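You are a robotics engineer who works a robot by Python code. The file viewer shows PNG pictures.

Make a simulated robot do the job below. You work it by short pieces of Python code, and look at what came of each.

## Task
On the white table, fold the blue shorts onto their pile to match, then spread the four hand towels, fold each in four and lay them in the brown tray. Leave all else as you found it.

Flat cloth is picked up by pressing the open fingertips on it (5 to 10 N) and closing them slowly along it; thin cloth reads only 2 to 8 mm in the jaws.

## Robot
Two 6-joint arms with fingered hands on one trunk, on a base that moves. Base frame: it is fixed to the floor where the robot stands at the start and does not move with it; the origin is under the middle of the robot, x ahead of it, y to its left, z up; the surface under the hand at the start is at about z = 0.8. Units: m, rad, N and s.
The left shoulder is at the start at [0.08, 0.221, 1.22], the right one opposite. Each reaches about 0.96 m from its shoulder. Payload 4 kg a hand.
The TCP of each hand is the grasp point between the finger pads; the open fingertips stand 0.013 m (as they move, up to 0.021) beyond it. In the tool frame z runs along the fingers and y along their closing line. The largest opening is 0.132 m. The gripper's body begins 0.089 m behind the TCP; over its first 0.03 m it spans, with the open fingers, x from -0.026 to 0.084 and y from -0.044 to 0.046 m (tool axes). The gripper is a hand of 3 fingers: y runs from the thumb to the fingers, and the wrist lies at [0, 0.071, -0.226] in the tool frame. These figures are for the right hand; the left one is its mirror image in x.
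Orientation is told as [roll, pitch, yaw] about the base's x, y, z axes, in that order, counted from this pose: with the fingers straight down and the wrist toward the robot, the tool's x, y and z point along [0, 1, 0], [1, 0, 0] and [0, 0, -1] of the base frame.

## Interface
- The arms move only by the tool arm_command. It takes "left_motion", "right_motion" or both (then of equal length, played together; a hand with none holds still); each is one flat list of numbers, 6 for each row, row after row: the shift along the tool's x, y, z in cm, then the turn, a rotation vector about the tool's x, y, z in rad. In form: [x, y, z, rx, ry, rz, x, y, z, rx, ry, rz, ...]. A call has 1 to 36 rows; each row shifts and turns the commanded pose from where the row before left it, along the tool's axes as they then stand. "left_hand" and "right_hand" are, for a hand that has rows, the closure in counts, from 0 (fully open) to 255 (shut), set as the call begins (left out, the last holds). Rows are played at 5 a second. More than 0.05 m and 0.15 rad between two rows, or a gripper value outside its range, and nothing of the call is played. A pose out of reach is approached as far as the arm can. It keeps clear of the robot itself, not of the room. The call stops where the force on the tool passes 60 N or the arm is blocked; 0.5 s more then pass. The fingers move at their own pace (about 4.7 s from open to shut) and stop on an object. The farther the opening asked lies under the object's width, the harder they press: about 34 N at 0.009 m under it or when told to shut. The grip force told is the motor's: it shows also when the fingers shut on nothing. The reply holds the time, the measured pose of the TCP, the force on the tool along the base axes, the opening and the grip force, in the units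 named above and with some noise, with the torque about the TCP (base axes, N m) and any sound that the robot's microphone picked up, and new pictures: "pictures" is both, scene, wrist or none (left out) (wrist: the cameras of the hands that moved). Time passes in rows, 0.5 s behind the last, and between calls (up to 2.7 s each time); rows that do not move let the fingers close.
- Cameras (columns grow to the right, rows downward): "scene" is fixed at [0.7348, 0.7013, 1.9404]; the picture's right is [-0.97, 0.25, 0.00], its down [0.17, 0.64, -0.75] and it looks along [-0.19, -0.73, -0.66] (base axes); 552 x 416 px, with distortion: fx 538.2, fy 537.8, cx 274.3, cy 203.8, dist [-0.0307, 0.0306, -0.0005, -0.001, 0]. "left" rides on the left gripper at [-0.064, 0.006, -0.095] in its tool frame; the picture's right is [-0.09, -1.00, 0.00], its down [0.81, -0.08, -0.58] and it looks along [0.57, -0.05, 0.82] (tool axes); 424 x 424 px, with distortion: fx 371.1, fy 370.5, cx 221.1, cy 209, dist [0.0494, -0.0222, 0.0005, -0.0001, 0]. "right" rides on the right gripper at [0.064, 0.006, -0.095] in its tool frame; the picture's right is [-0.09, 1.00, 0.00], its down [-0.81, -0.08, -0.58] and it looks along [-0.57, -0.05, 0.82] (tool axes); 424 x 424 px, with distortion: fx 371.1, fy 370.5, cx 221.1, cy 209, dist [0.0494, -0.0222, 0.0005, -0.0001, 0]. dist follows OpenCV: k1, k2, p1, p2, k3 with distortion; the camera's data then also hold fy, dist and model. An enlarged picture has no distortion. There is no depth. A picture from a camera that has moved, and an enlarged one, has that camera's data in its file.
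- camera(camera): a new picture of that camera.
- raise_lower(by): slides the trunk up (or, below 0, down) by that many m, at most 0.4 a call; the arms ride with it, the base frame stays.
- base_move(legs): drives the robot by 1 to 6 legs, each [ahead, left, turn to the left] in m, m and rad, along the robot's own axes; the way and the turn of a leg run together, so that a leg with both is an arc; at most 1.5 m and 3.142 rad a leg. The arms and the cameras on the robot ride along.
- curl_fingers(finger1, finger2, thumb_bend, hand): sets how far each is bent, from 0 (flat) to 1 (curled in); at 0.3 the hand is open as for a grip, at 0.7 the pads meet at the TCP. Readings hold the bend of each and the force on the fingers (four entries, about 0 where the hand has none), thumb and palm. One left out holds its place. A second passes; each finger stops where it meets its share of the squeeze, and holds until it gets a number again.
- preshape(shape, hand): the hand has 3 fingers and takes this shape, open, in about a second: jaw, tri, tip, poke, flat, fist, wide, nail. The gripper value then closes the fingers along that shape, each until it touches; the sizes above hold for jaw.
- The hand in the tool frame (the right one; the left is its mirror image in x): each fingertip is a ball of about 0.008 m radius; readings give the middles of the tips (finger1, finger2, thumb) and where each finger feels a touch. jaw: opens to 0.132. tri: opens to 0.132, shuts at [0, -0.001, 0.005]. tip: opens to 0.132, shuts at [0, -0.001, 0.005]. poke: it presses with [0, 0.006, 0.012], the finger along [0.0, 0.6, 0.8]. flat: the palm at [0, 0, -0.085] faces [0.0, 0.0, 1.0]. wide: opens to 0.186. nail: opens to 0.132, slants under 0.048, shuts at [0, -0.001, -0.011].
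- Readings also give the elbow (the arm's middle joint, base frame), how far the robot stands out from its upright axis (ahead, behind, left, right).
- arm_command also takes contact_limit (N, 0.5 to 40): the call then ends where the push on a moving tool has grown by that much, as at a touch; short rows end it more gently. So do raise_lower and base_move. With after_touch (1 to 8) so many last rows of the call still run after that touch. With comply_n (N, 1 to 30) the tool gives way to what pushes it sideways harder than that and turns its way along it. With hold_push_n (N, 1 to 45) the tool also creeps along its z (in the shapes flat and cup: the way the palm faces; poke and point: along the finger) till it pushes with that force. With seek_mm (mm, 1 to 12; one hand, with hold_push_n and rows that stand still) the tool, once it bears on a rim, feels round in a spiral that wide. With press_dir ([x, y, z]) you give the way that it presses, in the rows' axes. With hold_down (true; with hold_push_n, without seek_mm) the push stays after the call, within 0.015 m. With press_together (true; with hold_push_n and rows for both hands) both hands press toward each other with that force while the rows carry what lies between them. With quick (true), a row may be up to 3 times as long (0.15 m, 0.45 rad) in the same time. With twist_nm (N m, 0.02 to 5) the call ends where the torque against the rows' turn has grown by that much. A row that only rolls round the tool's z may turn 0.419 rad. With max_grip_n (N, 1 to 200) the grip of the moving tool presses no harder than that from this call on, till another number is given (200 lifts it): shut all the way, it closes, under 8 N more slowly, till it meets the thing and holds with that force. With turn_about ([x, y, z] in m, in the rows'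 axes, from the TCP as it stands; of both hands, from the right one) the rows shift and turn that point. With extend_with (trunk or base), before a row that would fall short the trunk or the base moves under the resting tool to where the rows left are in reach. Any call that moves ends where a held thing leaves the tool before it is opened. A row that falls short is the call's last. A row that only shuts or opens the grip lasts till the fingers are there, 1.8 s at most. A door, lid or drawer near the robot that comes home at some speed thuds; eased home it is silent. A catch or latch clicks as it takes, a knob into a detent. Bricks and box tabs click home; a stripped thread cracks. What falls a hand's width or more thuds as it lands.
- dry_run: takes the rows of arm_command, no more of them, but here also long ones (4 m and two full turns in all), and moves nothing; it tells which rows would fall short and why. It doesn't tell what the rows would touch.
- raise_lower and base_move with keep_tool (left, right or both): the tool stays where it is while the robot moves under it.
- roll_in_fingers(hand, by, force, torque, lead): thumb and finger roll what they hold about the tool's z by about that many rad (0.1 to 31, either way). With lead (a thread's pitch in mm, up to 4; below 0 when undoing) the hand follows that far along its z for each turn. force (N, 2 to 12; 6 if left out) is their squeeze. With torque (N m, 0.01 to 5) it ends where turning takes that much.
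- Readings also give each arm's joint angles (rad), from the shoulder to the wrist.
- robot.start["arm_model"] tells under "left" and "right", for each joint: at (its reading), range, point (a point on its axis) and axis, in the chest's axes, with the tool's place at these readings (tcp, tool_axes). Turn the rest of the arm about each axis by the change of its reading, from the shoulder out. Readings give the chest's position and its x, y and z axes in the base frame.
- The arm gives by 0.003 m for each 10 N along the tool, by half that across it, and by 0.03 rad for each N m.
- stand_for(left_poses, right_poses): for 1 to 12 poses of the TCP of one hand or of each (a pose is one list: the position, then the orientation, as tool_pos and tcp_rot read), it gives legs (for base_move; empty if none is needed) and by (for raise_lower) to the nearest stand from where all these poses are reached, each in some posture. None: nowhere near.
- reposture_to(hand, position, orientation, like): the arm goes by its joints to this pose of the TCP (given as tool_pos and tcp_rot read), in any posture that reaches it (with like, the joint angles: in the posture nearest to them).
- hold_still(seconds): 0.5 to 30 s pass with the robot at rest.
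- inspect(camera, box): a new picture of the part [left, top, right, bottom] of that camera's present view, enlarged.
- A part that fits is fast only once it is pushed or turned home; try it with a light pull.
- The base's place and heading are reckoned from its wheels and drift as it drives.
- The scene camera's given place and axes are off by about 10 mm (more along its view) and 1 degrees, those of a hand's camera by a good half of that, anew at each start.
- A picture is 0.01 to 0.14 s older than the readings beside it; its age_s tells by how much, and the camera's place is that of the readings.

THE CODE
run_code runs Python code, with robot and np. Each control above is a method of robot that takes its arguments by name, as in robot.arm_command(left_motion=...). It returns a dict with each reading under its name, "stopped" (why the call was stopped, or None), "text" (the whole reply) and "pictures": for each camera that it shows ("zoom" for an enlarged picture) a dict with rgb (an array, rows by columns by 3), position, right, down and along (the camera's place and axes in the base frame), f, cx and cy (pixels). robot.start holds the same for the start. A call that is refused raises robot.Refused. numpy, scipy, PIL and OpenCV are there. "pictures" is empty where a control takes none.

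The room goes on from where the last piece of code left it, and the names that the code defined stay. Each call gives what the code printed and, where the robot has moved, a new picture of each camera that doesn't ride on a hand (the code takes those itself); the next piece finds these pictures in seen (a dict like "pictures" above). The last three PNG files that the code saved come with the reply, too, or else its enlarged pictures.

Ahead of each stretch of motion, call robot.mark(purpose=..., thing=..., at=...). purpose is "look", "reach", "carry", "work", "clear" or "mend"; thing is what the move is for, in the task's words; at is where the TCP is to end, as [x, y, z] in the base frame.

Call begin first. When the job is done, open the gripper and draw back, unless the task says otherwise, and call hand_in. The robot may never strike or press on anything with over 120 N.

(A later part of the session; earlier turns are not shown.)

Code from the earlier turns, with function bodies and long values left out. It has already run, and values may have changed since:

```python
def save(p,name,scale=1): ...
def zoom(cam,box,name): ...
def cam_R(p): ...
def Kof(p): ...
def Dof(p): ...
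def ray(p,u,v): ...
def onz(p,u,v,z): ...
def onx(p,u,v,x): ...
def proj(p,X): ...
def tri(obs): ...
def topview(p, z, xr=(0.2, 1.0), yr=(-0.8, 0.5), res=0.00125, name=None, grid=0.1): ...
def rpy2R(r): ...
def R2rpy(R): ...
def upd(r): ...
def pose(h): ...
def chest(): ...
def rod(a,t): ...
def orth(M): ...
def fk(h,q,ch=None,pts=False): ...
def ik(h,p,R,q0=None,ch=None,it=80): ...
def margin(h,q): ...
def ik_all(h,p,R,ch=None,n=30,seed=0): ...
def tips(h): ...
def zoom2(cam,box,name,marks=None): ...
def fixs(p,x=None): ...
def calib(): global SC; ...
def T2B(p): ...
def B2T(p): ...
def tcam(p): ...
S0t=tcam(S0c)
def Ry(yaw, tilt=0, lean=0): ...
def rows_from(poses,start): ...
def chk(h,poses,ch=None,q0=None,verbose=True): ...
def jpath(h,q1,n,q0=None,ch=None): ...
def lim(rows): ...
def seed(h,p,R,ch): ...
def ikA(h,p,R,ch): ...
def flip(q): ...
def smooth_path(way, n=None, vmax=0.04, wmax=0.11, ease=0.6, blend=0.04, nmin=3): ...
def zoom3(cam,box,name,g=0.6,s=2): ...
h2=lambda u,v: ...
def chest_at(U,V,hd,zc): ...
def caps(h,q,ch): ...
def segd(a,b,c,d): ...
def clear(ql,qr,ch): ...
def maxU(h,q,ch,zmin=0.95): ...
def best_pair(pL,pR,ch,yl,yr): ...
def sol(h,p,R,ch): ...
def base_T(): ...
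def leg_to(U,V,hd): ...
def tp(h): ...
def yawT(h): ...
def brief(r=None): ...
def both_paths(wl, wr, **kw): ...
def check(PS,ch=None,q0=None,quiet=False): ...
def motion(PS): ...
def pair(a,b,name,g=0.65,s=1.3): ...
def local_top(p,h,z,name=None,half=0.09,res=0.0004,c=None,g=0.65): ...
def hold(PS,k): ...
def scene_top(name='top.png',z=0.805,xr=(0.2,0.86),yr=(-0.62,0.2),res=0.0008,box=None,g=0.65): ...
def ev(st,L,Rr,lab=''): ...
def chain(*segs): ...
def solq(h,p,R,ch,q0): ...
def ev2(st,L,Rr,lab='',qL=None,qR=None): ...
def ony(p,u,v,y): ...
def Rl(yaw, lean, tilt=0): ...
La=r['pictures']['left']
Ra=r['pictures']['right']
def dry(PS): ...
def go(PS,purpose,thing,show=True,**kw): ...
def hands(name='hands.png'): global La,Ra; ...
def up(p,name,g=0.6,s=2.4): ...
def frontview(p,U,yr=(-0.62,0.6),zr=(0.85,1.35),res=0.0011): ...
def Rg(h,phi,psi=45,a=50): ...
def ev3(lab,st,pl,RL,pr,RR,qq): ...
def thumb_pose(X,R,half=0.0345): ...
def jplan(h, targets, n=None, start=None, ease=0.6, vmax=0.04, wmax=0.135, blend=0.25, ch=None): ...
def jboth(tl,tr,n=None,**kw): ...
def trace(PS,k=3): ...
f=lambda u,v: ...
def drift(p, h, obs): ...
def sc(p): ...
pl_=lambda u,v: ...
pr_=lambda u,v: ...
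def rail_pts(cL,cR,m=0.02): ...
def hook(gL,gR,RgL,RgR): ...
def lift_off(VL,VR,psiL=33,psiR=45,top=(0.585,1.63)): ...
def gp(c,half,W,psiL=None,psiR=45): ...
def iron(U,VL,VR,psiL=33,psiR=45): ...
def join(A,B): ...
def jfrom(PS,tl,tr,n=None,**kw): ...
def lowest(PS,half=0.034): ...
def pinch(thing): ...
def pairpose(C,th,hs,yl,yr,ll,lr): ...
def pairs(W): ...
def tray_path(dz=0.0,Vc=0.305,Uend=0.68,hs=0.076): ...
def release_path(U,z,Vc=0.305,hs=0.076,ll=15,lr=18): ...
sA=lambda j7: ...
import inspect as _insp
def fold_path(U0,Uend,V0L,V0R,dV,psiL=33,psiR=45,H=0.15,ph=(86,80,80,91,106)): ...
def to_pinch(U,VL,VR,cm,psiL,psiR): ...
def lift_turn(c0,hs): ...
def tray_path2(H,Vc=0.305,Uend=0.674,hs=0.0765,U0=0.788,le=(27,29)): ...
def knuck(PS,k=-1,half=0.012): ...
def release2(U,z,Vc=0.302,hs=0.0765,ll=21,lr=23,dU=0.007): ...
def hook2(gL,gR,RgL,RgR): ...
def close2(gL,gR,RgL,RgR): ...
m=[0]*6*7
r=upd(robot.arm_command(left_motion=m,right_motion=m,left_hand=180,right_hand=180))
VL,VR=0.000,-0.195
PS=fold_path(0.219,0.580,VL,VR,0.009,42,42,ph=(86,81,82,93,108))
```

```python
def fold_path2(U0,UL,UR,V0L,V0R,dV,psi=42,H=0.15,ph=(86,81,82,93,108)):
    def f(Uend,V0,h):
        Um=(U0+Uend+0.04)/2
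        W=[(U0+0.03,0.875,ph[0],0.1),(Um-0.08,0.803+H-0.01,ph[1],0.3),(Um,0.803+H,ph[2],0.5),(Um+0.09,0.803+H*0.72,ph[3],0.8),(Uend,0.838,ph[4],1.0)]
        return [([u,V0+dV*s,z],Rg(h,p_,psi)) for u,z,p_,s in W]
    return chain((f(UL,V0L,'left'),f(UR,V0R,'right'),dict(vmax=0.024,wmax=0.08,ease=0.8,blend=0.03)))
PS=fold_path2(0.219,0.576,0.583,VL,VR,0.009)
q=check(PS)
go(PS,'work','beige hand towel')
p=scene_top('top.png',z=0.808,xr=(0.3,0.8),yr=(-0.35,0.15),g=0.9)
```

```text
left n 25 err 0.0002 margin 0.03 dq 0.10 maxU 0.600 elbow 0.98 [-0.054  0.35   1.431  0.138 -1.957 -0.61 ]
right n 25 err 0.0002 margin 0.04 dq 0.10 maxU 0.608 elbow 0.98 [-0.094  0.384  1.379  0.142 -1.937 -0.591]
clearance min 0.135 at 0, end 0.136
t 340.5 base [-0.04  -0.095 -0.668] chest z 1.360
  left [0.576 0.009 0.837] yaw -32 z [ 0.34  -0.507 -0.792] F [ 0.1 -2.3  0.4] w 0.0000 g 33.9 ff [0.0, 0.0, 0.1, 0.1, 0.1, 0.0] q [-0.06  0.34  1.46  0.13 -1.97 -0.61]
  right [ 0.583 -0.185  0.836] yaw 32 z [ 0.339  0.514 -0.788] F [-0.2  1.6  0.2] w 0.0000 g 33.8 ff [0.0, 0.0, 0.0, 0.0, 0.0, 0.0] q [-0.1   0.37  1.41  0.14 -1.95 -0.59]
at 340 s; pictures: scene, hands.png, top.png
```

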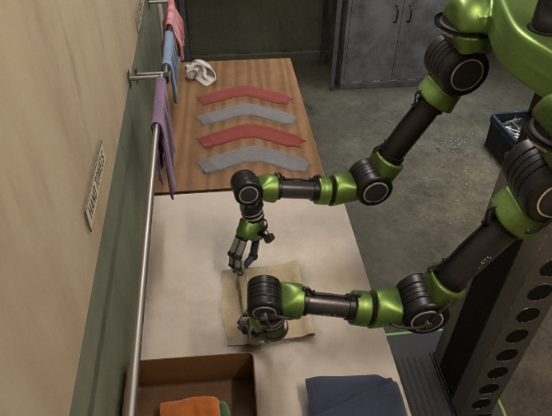

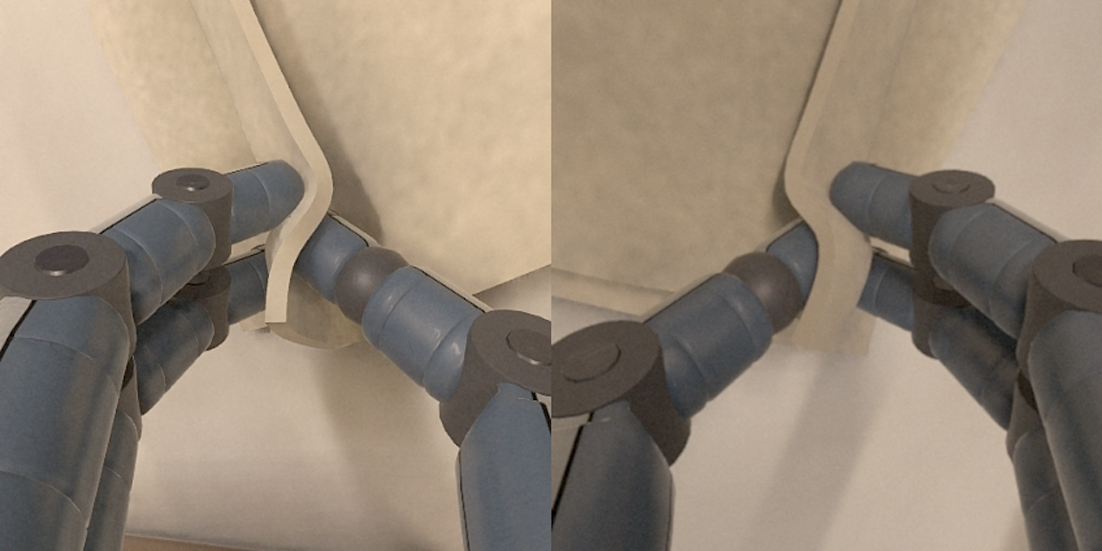

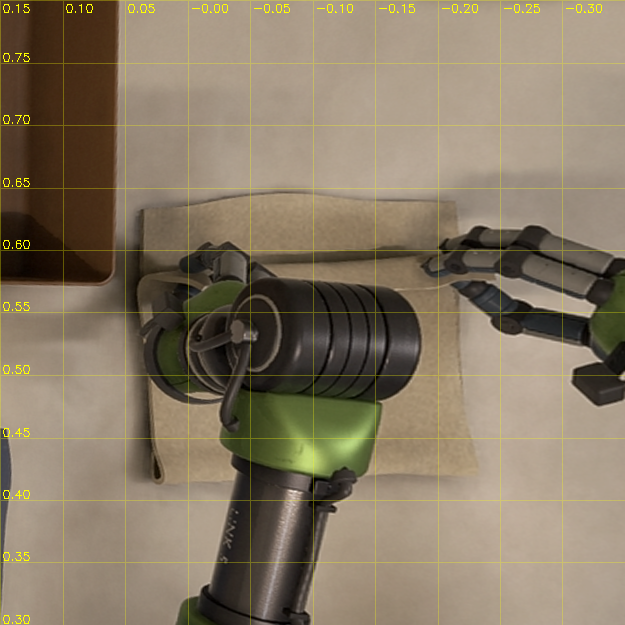

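```python
def tray_clear(PS,half=0.03):
    out={}
    for h in PS:
        m=1 if h=='right' else -1; best=9
        pts=[([0,-half-0.03,-0.055],.013),([0.012,half+0.03,-0.055],.013),([-0.012,half+0.03,-0.055],.013),([0.07*m,0,-0.1],.025),([0,0,-0.12],.05),([0,0.03,-0.18],.05),([0,0.071,-0.226],.065)]
        for p,R in PS[h]:
            for t,rr in pts:
                X=B2T(p+R@np.array(t)); d=np.linalg.norm(np.maximum(0,np.maximum([0.578,0.13,0.8]-X,X-[0.857,0.465,0.904])))-rr
                best=min(best,d)
        out[h]=round(best,3)
    print('tray clearance',out)
cm=-0.096
PS=to_pinch(0.579,VL+0.009,VR+0.009,cm,42,42)
q=check(PS); tray_clear(PS)
go(PS,'reach','beige hand towel',left_hand=158,right_hand=158)
p=scene_top('top.png',z=0.810,xr=(0.3,0.8),yr=(-0.35,0.15),g=1.0)
```

```text
left n 32 err 0.0001 margin 0.07 dq 0.15 maxU 0.694 elbow 1.02 [-0.258  0.562  1.199  0.649 -1.497  1.966]
right n 32 err 0.0001 margin 0.09 dq 0.15 maxU 0.631 elbow 0.99 [-0.36   0.17   1.787  0.64  -1.636  2.106]
clearance min 0.022 at 28, end 0.026
tray clearance {'left': np.float64(0.017), 'right': np.float64(0.197)}
t 347.5 base [-0.04  -0.095 -0.668] chest z 1.360
  left [ 0.606 -0.096  0.866] yaw 95 z [ 0.    -0.002 -1.   ] F [1.6 3.4 1.1] w 0.0509 g 0.1 ff [0.1, 0.0, 0.0, 0.1, 0.1, 0.0] q [-0.26  0.55  1.22  0.65 -1.5   1.98]
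  right [ 0.449 -0.096  0.866] yaw -92 z [-0.    -0.002 -1.   ] F [-0.5 -0.9  0. ] w 0.0517 g 0.0 ff [0.1, 0.1, 0.0, 0.1, 0.0, 0.0] q [-0.36  0.17  1.8   0.64 -1.64  2.11]
at 347 s; pictures: scene, hands.png, top.png
```

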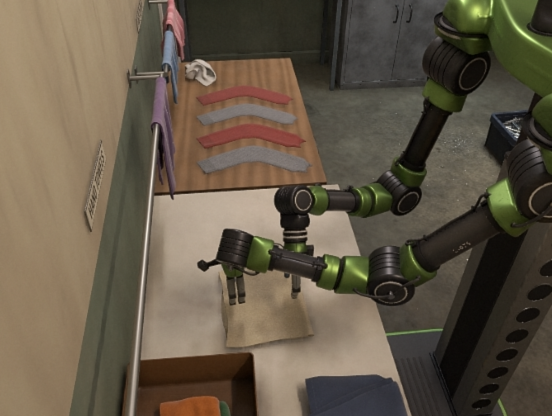

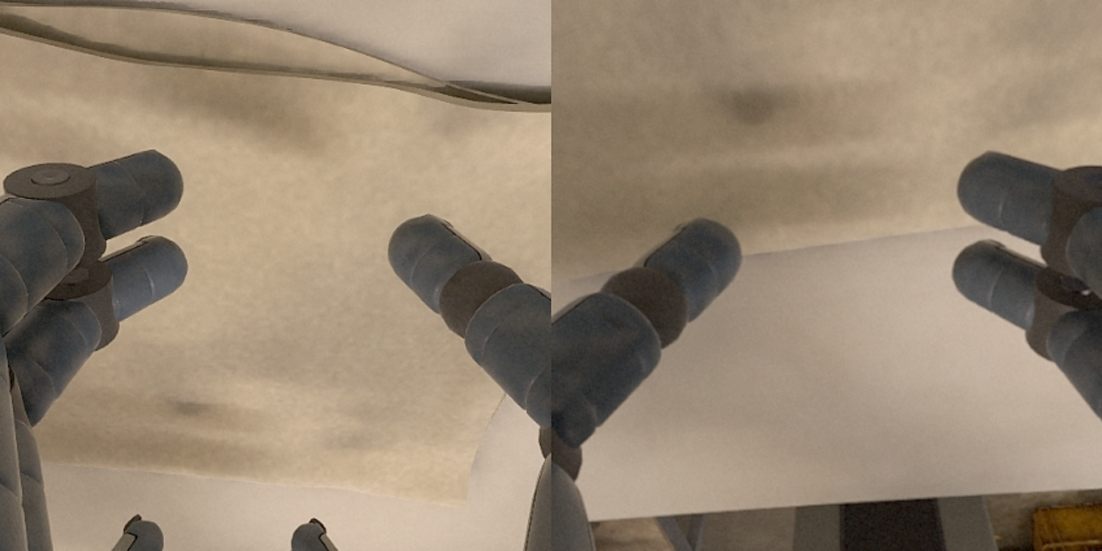

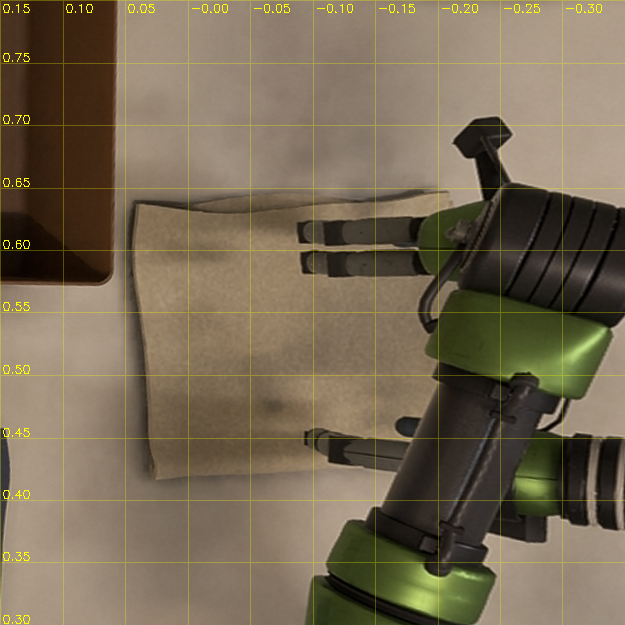

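```python
PL=tcam(La); PR=tcam(Ra)
for nm,uv in [('top edge mid',(275,74)),('top edge',(400,88)),('lower edge',(275,26)),('crease R corner',(466,499)),('right side',(505,395))]:
    print(nm,onz(PL,*pl_(*uv),0.811))
print('crease',onz(PR,*pr_(850,240),0.81))
PS=chain(([([0.607,-0.091,0.8165],Ry(94))],[([0.446,-0.102,0.814],Ry(-86))],dict(n=8,ease=0.8)))
q=check(PS)
go(PS,'reach','beige hand towel')
```

```text
top edge mid [ 0.635 -0.086  0.811]
top edge [ 0.638 -0.123  0.811]
lower edge [ 0.648 -0.084  0.811]
crease R corner [ 0.434 -0.228  0.811]
right side [ 0.518 -0.212  0.811]
crease [ 0.421 -0.095  0.81 ]
left n 8 err 0.0001 margin 0.52 dq 0.03 maxU 0.694 elbow 1.06 [-0.248  0.563  1.057  0.665 -1.401  1.857]
right n 8 err 0.0001 margin 0.37 dq 0.03 maxU 0.537 elbow 0.99 [-0.344  0.149  1.663  0.67  -1.59   1.927]
clearance min 0.026 at 0, end 0.031
t 349.7 base [-0.04  -0.095 -0.668] chest z 1.360
  left [ 0.607 -0.091  0.819] yaw 94 z [-0.002 -0.    -1.   ] F [-0.   2.6  7.3] w 0.0509 g 0.1 ff [0.0, 0.0, 0.0, 0.1, 0.0, 0.1] q [-0.25  0.56  1.08  0.66 -1.41  1.87]
  right [ 0.447 -0.102  0.817] yaw -86 z [ 0.  0. -1.] F [-0.9  0.2  7.9] w 0.0502 g 0.1 ff [0.0, 0.1, 0.0, 0.0, 0.0, 0.1] q [-0.35  0.15  1.68  0.67 -1.6   1.94]
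at 350 s; pictures: scene, hands.png
```

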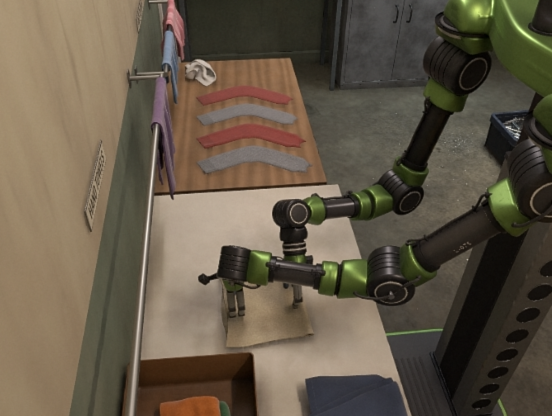

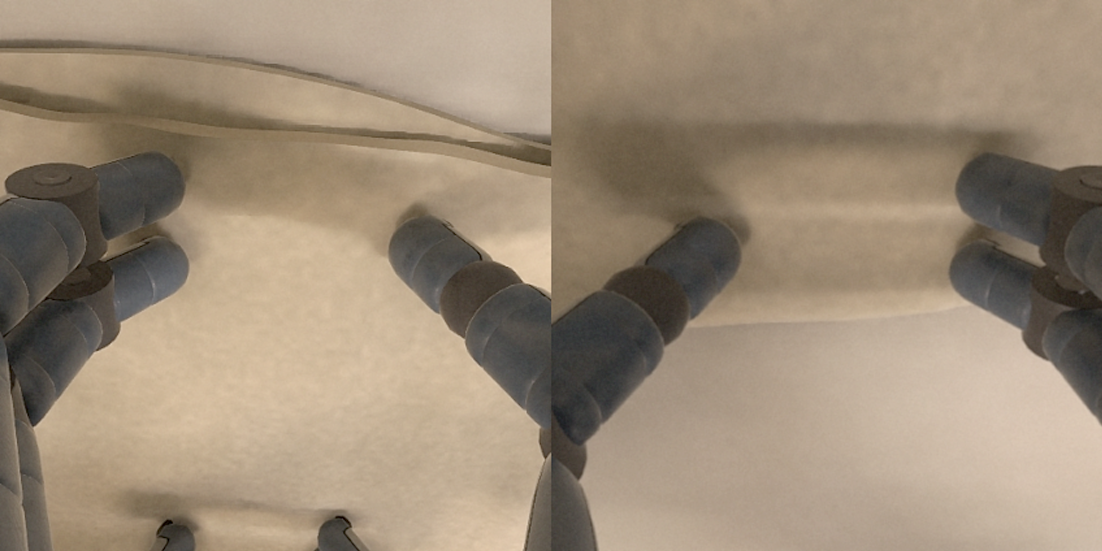

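```python
pinch('beige hand towel')
c0=(B2T(pose('left')[0])+B2T(pose('right')[0]))/2; hs=np.linalg.norm(pose('left')[0]-pose('right')[0])/2; print(c0,hs)
```

```text
t 354.7 base [-0.04  -0.095 -0.668] chest z 1.360
  left [ 0.607 -0.09   0.819] yaw 94 z [-0.003 -0.    -1.   ] F [-1.8  4.3  7. ] w 0.0072 g 33.9 ff [0.0, 0.0, 0.0, 0.0, 0.1, 0.1] q [-0.25  0.56  1.08  0.66 -1.41  1.87]
  right [ 0.447 -0.102  0.817] yaw -86 z [ 0.002  0.    -1.   ] F [ 1.  -1.8  7.1] w 0.0076 g 33.4 ff [0.0, 0.0, 0.0, 0.1, 0.0, 0.0] q [-0.35  0.15  1.68  0.67 -1.59  1.94]
[ 0.527 -0.096  0.818] 0.0799703382511291
at 355 s; pictures: scene, hands.png
```

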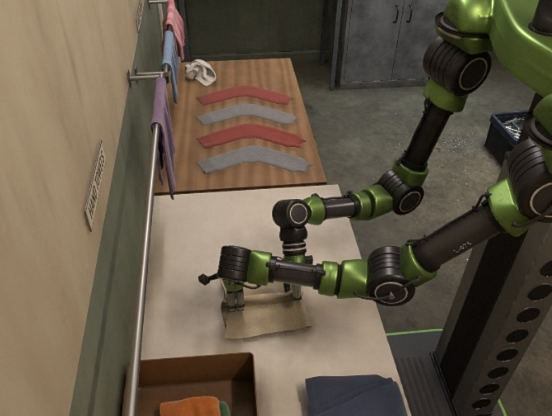

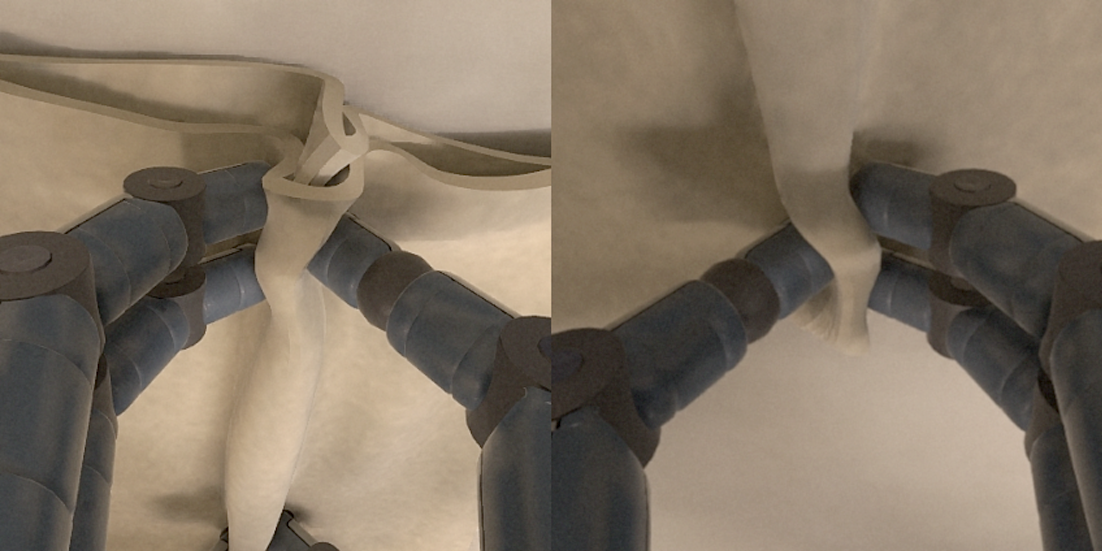

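```python
def lift_turn(c0,hs):
    b=base_T(); dU=b[0]+0.034; dV=b[1]+0.081
    W=[([c0[0]+0.003,c0[1]+0.001,0.88],7,hs,97,-83,2,3),([0.565+dU,-0.08+dV,0.95],40,hs-0.0015,125,-52,18,33),([0.615+dU,-0.05+dV,1.02],80,hs-0.002,158,-12,32,56)]
    wl,wr=pairs(W); return chain((wl,wr,dict(vmax=0.018,wmax=0.08,ease=0.7,blend=0.03)))
print(base_T())
PS=lift_turn(c0,hs); q=check(PS)
go(PS,'work','beige hand towel')
zs=tcam(zoom3('scene',[175,225,275,335],'z.png',g=0.9))
```

```text
[-0.04  -0.095 -0.668]
left n 29 err 0.0002 margin 0.12 dq 0.06 maxU 0.693 elbow 1.00 [-0.203  0.213  1.999  0.052 -0.985  2.885]
right n 29 err 0.0002 margin 0.04 dq 0.09 maxU 0.619 elbow 1.00 [-0.383  0.309  1.952  0.023 -1.944  0.527]
clearance min 0.028 at 6, end 0.036
t 361.2 base [-0.04  -0.095 -0.668] chest z 1.360
  left [0.624 0.012 1.018] yaw 154 z [ 0.533 -0.004 -0.846] F [ 1.4 -1.8  1.6] w 0.0068 g 34.3 ff [0.0, 0.0, 0.0, 0.1, 0.0, 0.0] q [-0.2   0.2   2.01  0.06 -0.98  2.88]
  right [ 0.596 -0.138  1.016] yaw -20 z [ 0.828  0.006 -0.561] F [ 0.7  5.3 -1.3] w 0.0061 g 34.2 ff [0.0, 0.0, 0.1, 0.0, 0.0, 0.0] q [-0.39  0.3   1.96  0.02 -1.94  0.52]
at 361 s; pictures: scene, hands.png, z.png
```

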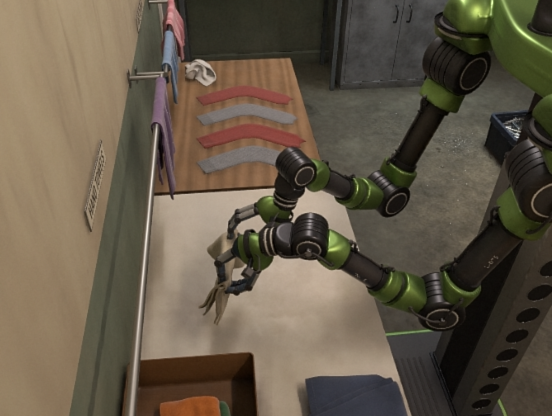

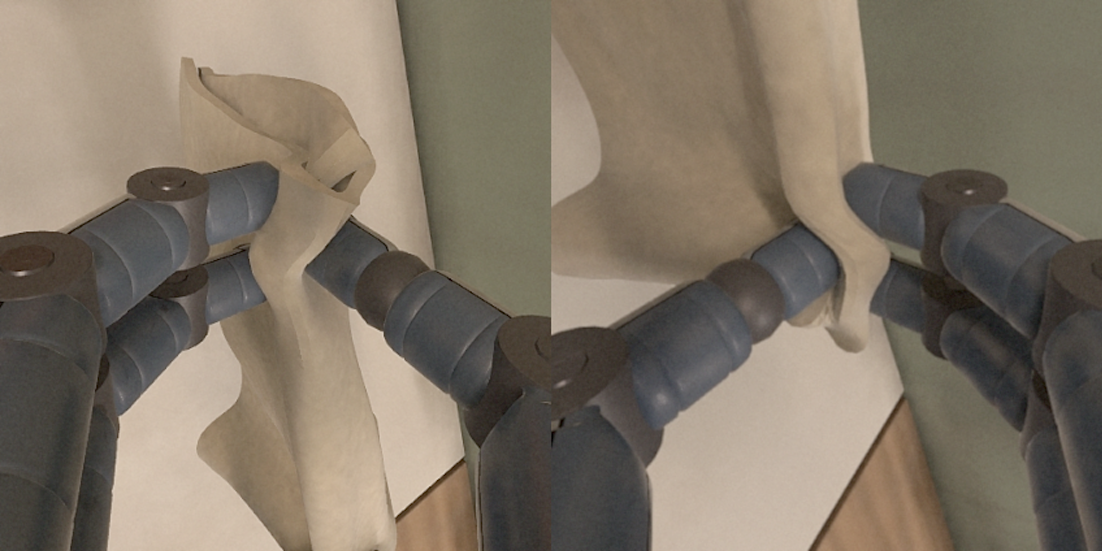

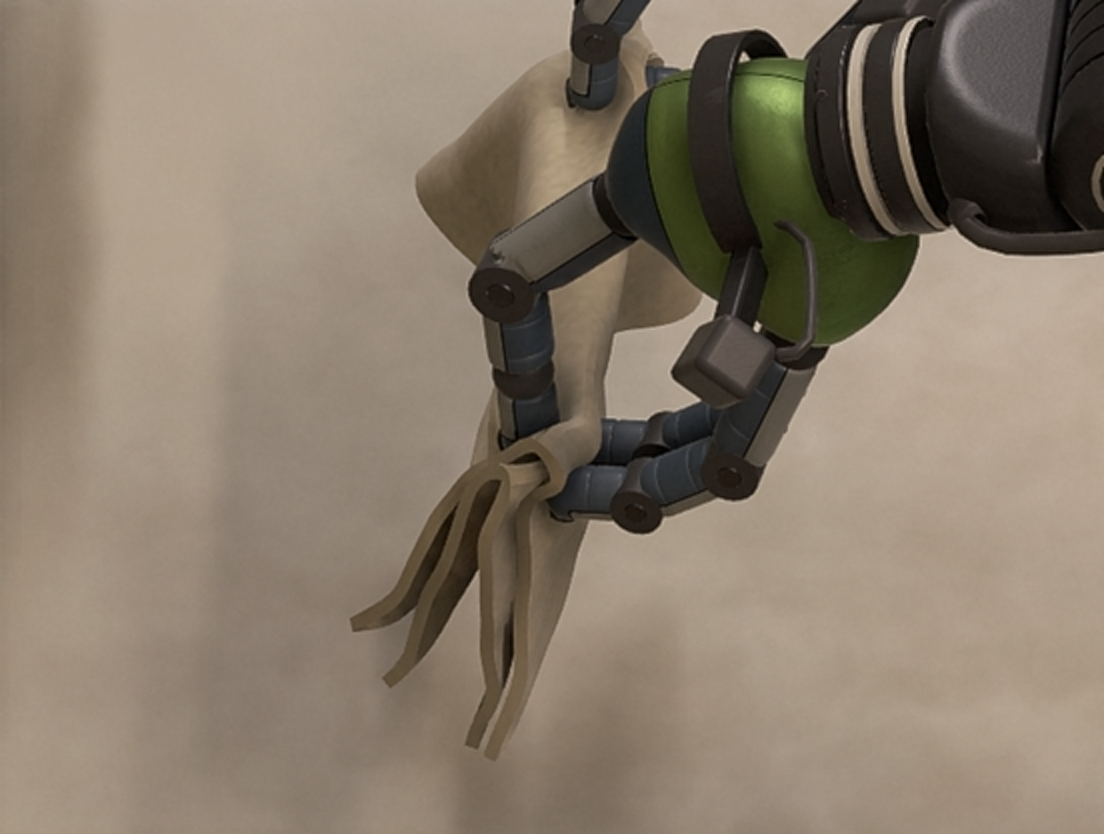

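```python
leg=leg_to(-0.022,0.142,10); print(leg)
robot.mark(purpose='carry',thing='beige hand towel',at=[float(x) for x in T2B([0.61,0.372,1.018])])
r=upd(robot.base_move(legs=[leg])); brief(r); hands()
PS=tray_path2(0.839,Vc=0.300,Uend=0.668,hs=hs-0.003,U0=0.79,le=(28,30)); q=check(PS); knuck(PS); print(dry(PS))
```

```text
[0.0368622779384184, 0.23499144792034718, 0.18619862177193763]
t 363.5 base [-0.02   0.149 10.103] chest z 1.360
  left [0.609 0.377 1.018] yaw 165 z [ 0.525  0.095 -0.846] F [ 1.1 -0.7  2. ] w 0.0068 g 33.7 ff [0.0, 0.0, 0.0, 0.1, 0.0, 0.1] q [-0.21  0.2   2.01  0.05 -0.98  2.88]
  right [0.609 0.225 1.017] yaw -9 z [ 0.813  0.161 -0.559] F [ 0.4  4.3 -1.2] w 0.0061 g 33.3 ff [0.0, 0.0, 0.0, 0.1, 0.1, 0.0] q [-0.39  0.3   1.96  0.02 -1.94  0.52]
left n 28 err 0.0002 margin 0.12 dq 0.09 maxU 0.817 elbow 1.00 [-0.159  0.277  1.487  0.265 -0.606  2.752]
right n 28 err 0.0002 margin 0.07 dq 0.14 maxU 0.814 elbow 1.02 [-0.304  0.601  1.166  0.118 -1.904  0.555]
clearance min 0.023 at 27, end 0.023
left [(np.float64(0.683), np.float64(0.941)), (np.float64(0.602), np.float64(0.898)), (np.float64(0.666), np.float64(0.971)), (np.float64(0.586), np.float64(0.928)), (np.float64(0.651), np.float64(0.998)), (np.float64(0.572), np.float64(0.956))]
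right [(np.float64(0.6), np.float64(0.895)), (np.float64(0.681), np.float64(0.942)), (np.float64(0.584), np.float64(0.925)), (np.float64(0.663), np.float64(0.971)), (np.float64(0.568), np.float64(0.952)), (np.float64(0.648), np.float64(0.998))]
True
at 364 s; pictures: scene, hands.png
```

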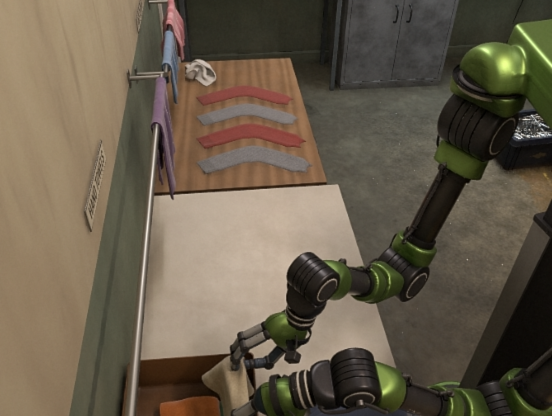

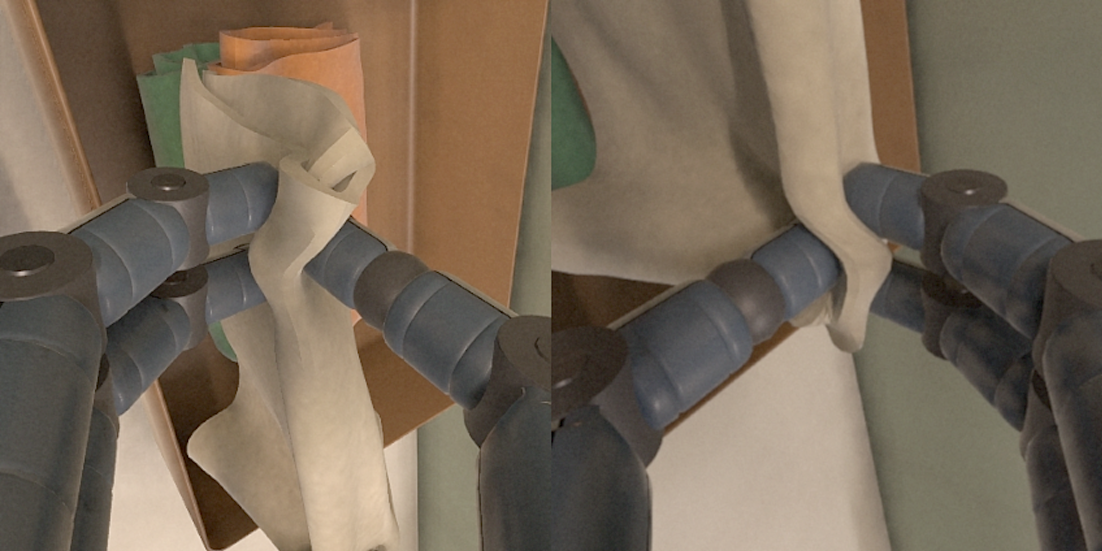

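```python
PL=tcam(La); PR=tcam(Ra)
for nm,uv,z_ in [('green near-left',(137,77),0.822),('green near',(156,165),0.822),('orange near-left',(205,70),0.843),('orange far-left',(358,35),0.832),('orange far',(366,215),0.832),('rim near',(22,15),0.904),('rim near',(95,200),0.904),('rim near',(203,520),0.904),('far wall foot',(413,100),0.806)]:
    print(nm,onz(PL,*pl_(*uv),z_))
print(tri([(PL,*pl_(189,445)),(tcam(S0t) if False else S0t,246,404)]))
z2=zoom3('left',[90,0,300,140],'z2.png',g=0.7)
```

```text
green near-left [0.636 0.405 0.822]
green near [0.633 0.357 0.822]
orange near-left [0.667 0.404 0.843]
orange far-left [0.778 0.404 0.832]
orange far [0.777 0.28  0.832]
rim near [0.584 0.438 0.904]
rim near [0.586 0.372 0.904]
rim near [0.583 0.164 0.904]
far wall foot [0.849 0.347 0.806]
(array([0.593, 0.26 , 0.934]), [array([ 10.1, -10.2]), array([ 3.7, -1.8])])
at 365 s; pictures: z2.png
```

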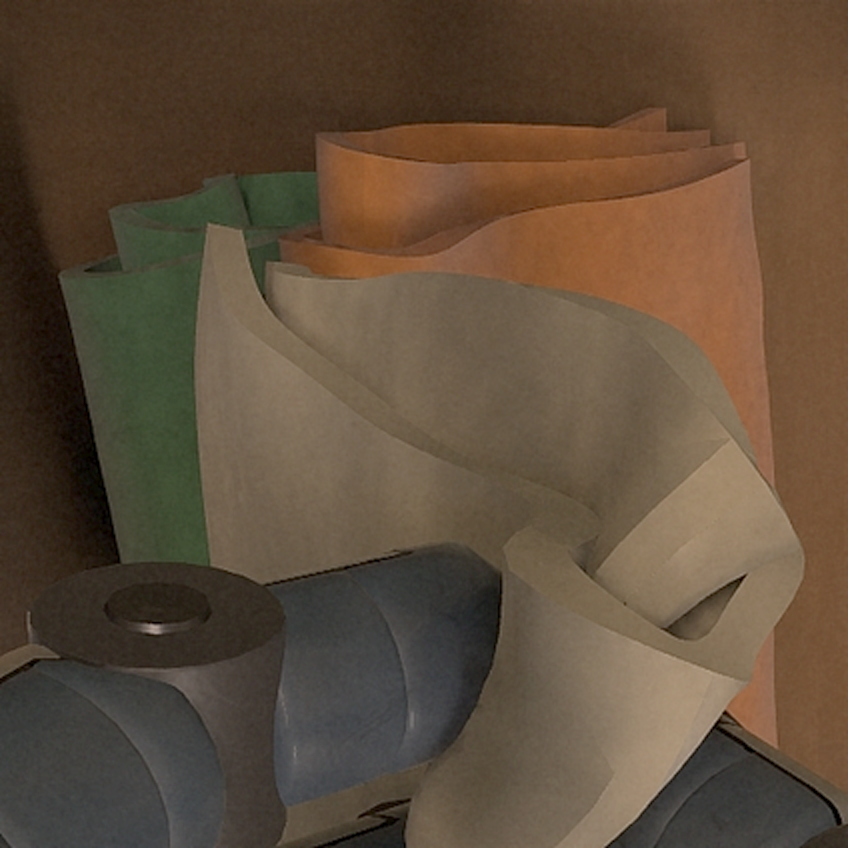

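```python
PS=tray_path2(0.839,Vc=0.300,Uend=0.669,hs=hs-0.003,U0=0.788,le=(27,29)); q=check(PS); knuck(PS)
go(PS,'carry','beige hand towel')
zs=tcam(zoom3('scene',[135,345,275,416],'z.png',g=0.55))
```

```text
left n 28 err 0.0002 margin 0.12 dq 0.09 maxU 0.815 elbow 1.00 [-0.159  0.289  1.479  0.257 -0.627  2.761]
right n 28 err 0.0002 margin 0.07 dq 0.13 maxU 0.812 elbow 1.02 [-0.3    0.616  1.143  0.126 -1.911  0.553]
clearance min 0.023 at 27, end 0.023
left [(np.float64(0.685), np.float64(0.941)), (np.float64(0.603), np.float64(0.899)), (np.float64(0.669), np.float64(0.971)), (np.float64(0.589), np.float64(0.93)), (np.float64(0.655), np.float64(0.998)), (np.float64(0.574), np.float64(0.957))]
right [(np.float64(0.601), np.float64(0.896)), (np.float64(0.683), np.float64(0.942)), (np.float64(0.586), np.float64(0.927)), (np.float64(0.666), np.float64(0.971)), (np.float64(0.571), np.float64(0.954)), (np.float64(0.651), np.float64(0.998))]
t 370.9 base [-0.02   0.149 10.103] chest z 1.360
  left [0.67  0.374 0.872] yaw 166 z [ 0.46   0.003 -0.888] F [1.9 0.1 2.7] w 0.0068 g 33.6 ff [0.1, 0.0, 0.0, 0.0, 0.0, 0.0] q [-0.16  0.28  1.5   0.25 -0.62  2.76]
  right [0.67  0.223 0.872] yaw -4 z [ 0.49   0.004 -0.872] F [0.4 3.4 1.1] w 0.0065 g 34.2 ff [0.0, 0.0, 0.0, 0.0, 0.0, 0.0] q [-0.3   0.61  1.17  0.13 -1.92  0.56]
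at 371 s; pictures: scene, hands.png, z.png
```

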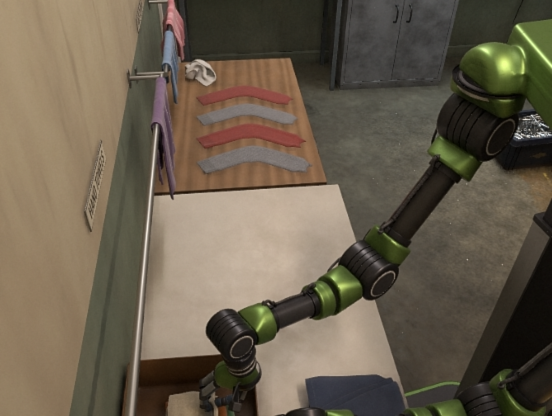

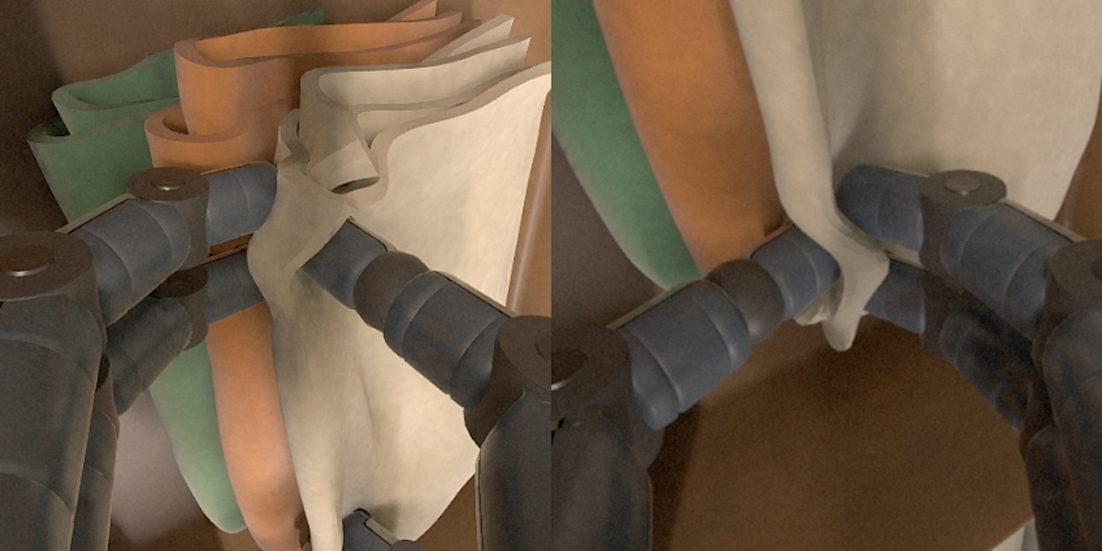

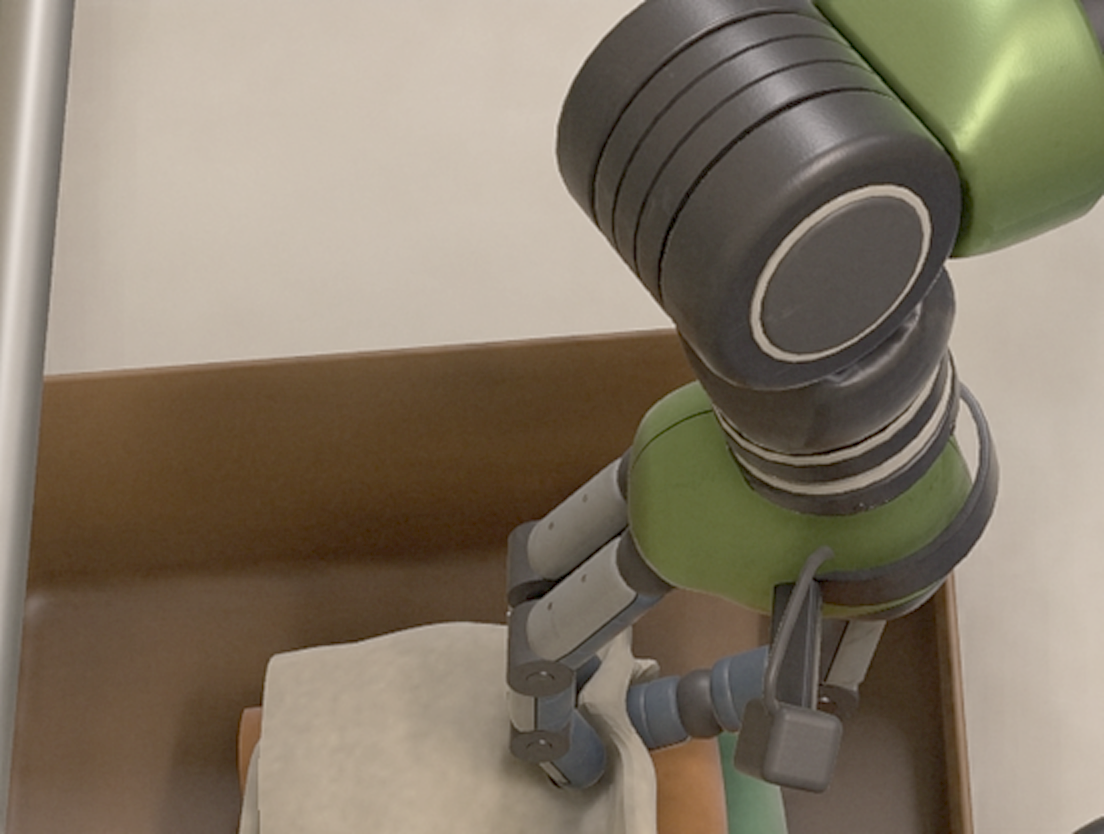

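```python
PS=release2(0.669,0.871,Vc=0.300,hs=hs-0.003,ll=26,lr=29,dU=0.002); q=check(PS)
for k in (3,5,7): knuck({'right':PS['right']},k,0.012)
go(PS,'clear','beige hand towel',left_hand=195,right_hand=195)
zs=tcam(zoom3('scene',[135,345,275,416],'z.png',g=0.55))
```

```text
left n 14 err 0.0001 margin 0.21 dq 0.08 maxU 0.697 elbow 1.01 [-0.104  0.383  1.744  0.437 -1.116  2.484]
right n 14 err 0.0002 margin 0.06 dq 0.09 maxU 0.692 elbow 1.03 [-0.379  0.395  1.752 -0.199 -1.944  0.405]
clearance min 0.021 at 0, end 0.059
right [(np.float64(0.603), np.float64(0.9)), (np.float64(0.685), np.float64(0.946)), (np.float64(0.588), np.float64(0.931)), (np.float64(0.668), np.float64(0.975)), (np.float64(0.573), np.float64(0.958)), (np.float64(0.653), np.float64(1.002))]
right [(np.float64(0.601), np.float64(0.91)), (np.float64(0.679), np.float64(0.962)), (np.float64(0.583), np.float64(0.939)), (np.float64(0.66), np.float64(0.99)), (np.float64(0.566), np.float64(0.965)), (np.float64(0.643), np.float64(1.016))]
right [(np.float64(0.597), np.float64(0.929)), (np.float64(0.668), np.float64(0.99)), (np.float64(0.576), np.float64(0.955)), (np.float64(0.645), np.float64(1.015)), (np.float64(0.555), np.float64(0.979)), (np.float64(0.625), np.float64(1.039))]
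t 374.8 base [-0.02   0.149 10.103] chest z 1.360
  left [0.656 0.384 0.995] yaw 148 z [ 0.417 -0.003 -0.909] F [1.1 4.7 2.1] w 0.0319 g 0.0 ff [0.1, 0.0, 0.1, 0.0, 0.1, 0.0] q [-0.1   0.38  1.75  0.44 -1.12  2.48]
  right [0.655 0.197 0.995] yaw 9 z [ 0.816 -0.002 -0.578] F [ 0.6 -0.6 -1.4] w 0.0308 g 0.0 ff [0.0, 0.1, 0.1, 0.1, 0.0, 0.1] q [-0.38  0.39  1.76 -0.2  -1.96  0.4 ]
at 375 s; pictures: scene, hands.png, z.png
```

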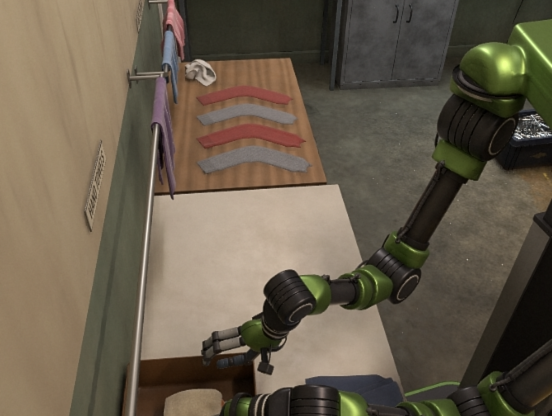

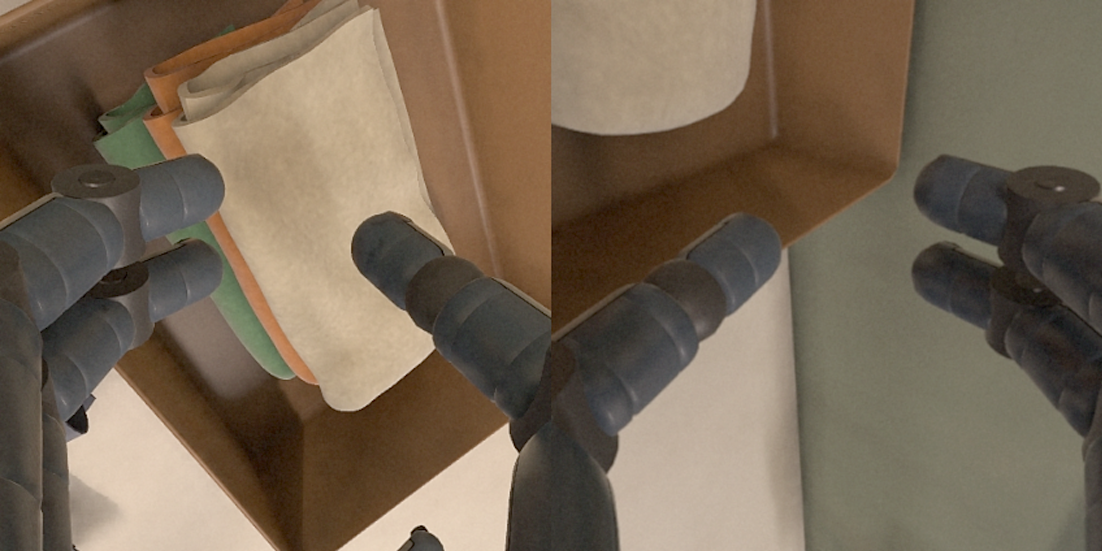

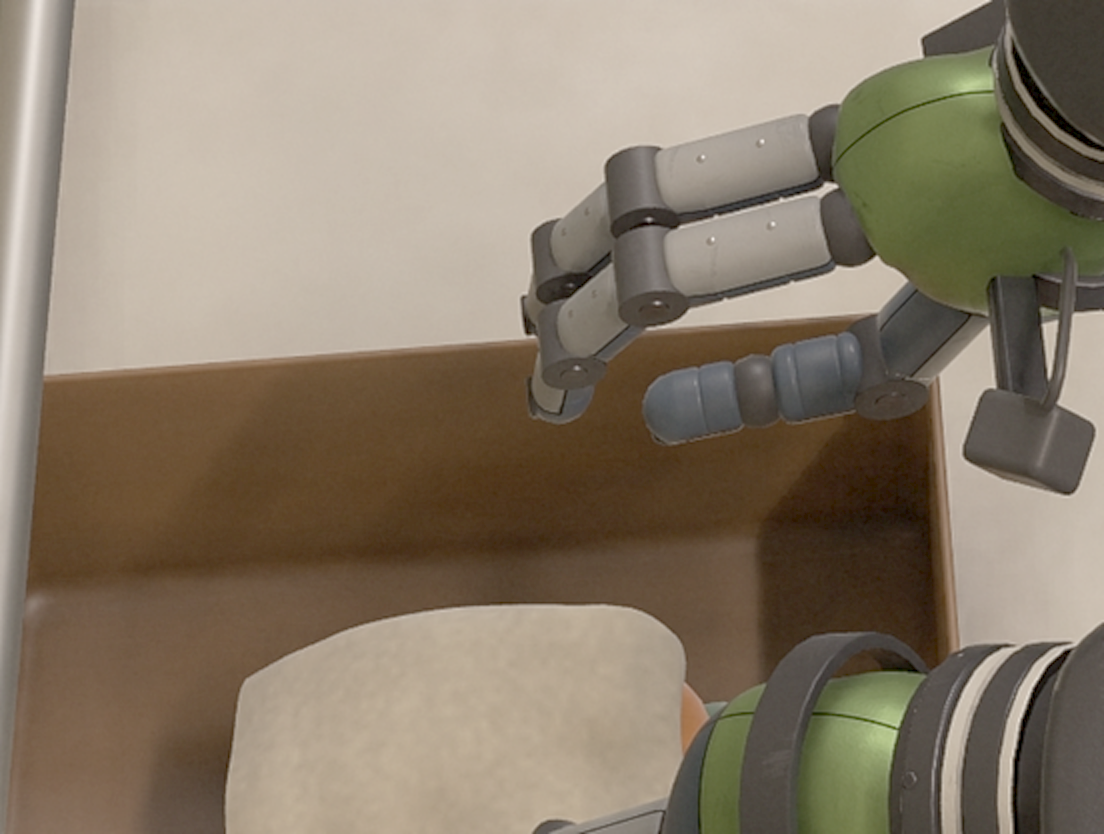

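```python
PL=tcam(La); PR=tcam(Ra)
print('near-left',onz(PL,*pl_(172,123),0.858),'near-right',onz(PL,*pl_(325,400),0.858),'far',onz(PL,*pl_(420,180),0.846),'far-left',onz(PL,*pl_(378,10),0.85))
print('near-right tri',tri([(PL,*pl_(345,408)),(zs,*h2(655,618))]))
```

```text
near-left [0.663 0.399 0.858] near-right [0.655 0.196 0.858] far [0.779 0.293 0.846] far-left [0.783 0.393 0.85 ]
near-right tri (array([0.661, 0.19 , 0.869]), [array([-2.2,  1.9]), array([-4.5,  0.8])])
at 375 s; pictures: none, as the robot has not moved
```

```python
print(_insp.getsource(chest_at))
for st in [(-0.04,-0.235,0),(-0.04,-0.235,-4)]:
    print('stand',st)
    qq={'left':np.array([-0.2,0.12,0,1.69,-0.13,-0.66,-0.53]),'right':np.array([0.06,0.11,0,1.7,0.29,-0.69,-0.99])}
    for lab,u,z_,ph,vl,vr in [('pre',0.68,1.008,32,-0.328,-0.53),('hook',0.76,1.02,32,-0.347,-0.51),('l1',0.69,1.07,36,-0.338,-0.516),('l2',0.63,1.22,34,-0.336,-0.516),('l3',0.61,1.42,24,-0.334,-0.516),('top',0.597,1.636,12,-0.332,-0.516),('dn',0.675,1.225,42,-0.143,-0.327),('lay',0.218,0.818,90,-0.143,-0.327)]:
        ev3(lab,st,[u,vl,z_],Rg('left',ph,42),[u,vr,z_],Rg('right',ph,42),qq)
```

```text
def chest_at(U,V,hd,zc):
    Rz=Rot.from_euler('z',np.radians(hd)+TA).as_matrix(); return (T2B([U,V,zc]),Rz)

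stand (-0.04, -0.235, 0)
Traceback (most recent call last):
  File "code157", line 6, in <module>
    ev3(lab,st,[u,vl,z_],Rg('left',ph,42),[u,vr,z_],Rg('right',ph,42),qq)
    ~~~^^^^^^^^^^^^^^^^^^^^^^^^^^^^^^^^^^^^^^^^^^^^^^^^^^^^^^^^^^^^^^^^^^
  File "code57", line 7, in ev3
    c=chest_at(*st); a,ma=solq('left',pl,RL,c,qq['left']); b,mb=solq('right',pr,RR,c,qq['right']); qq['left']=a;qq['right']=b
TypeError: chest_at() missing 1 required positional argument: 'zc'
at 375 s; pictures: none, as the robot has not moved
```

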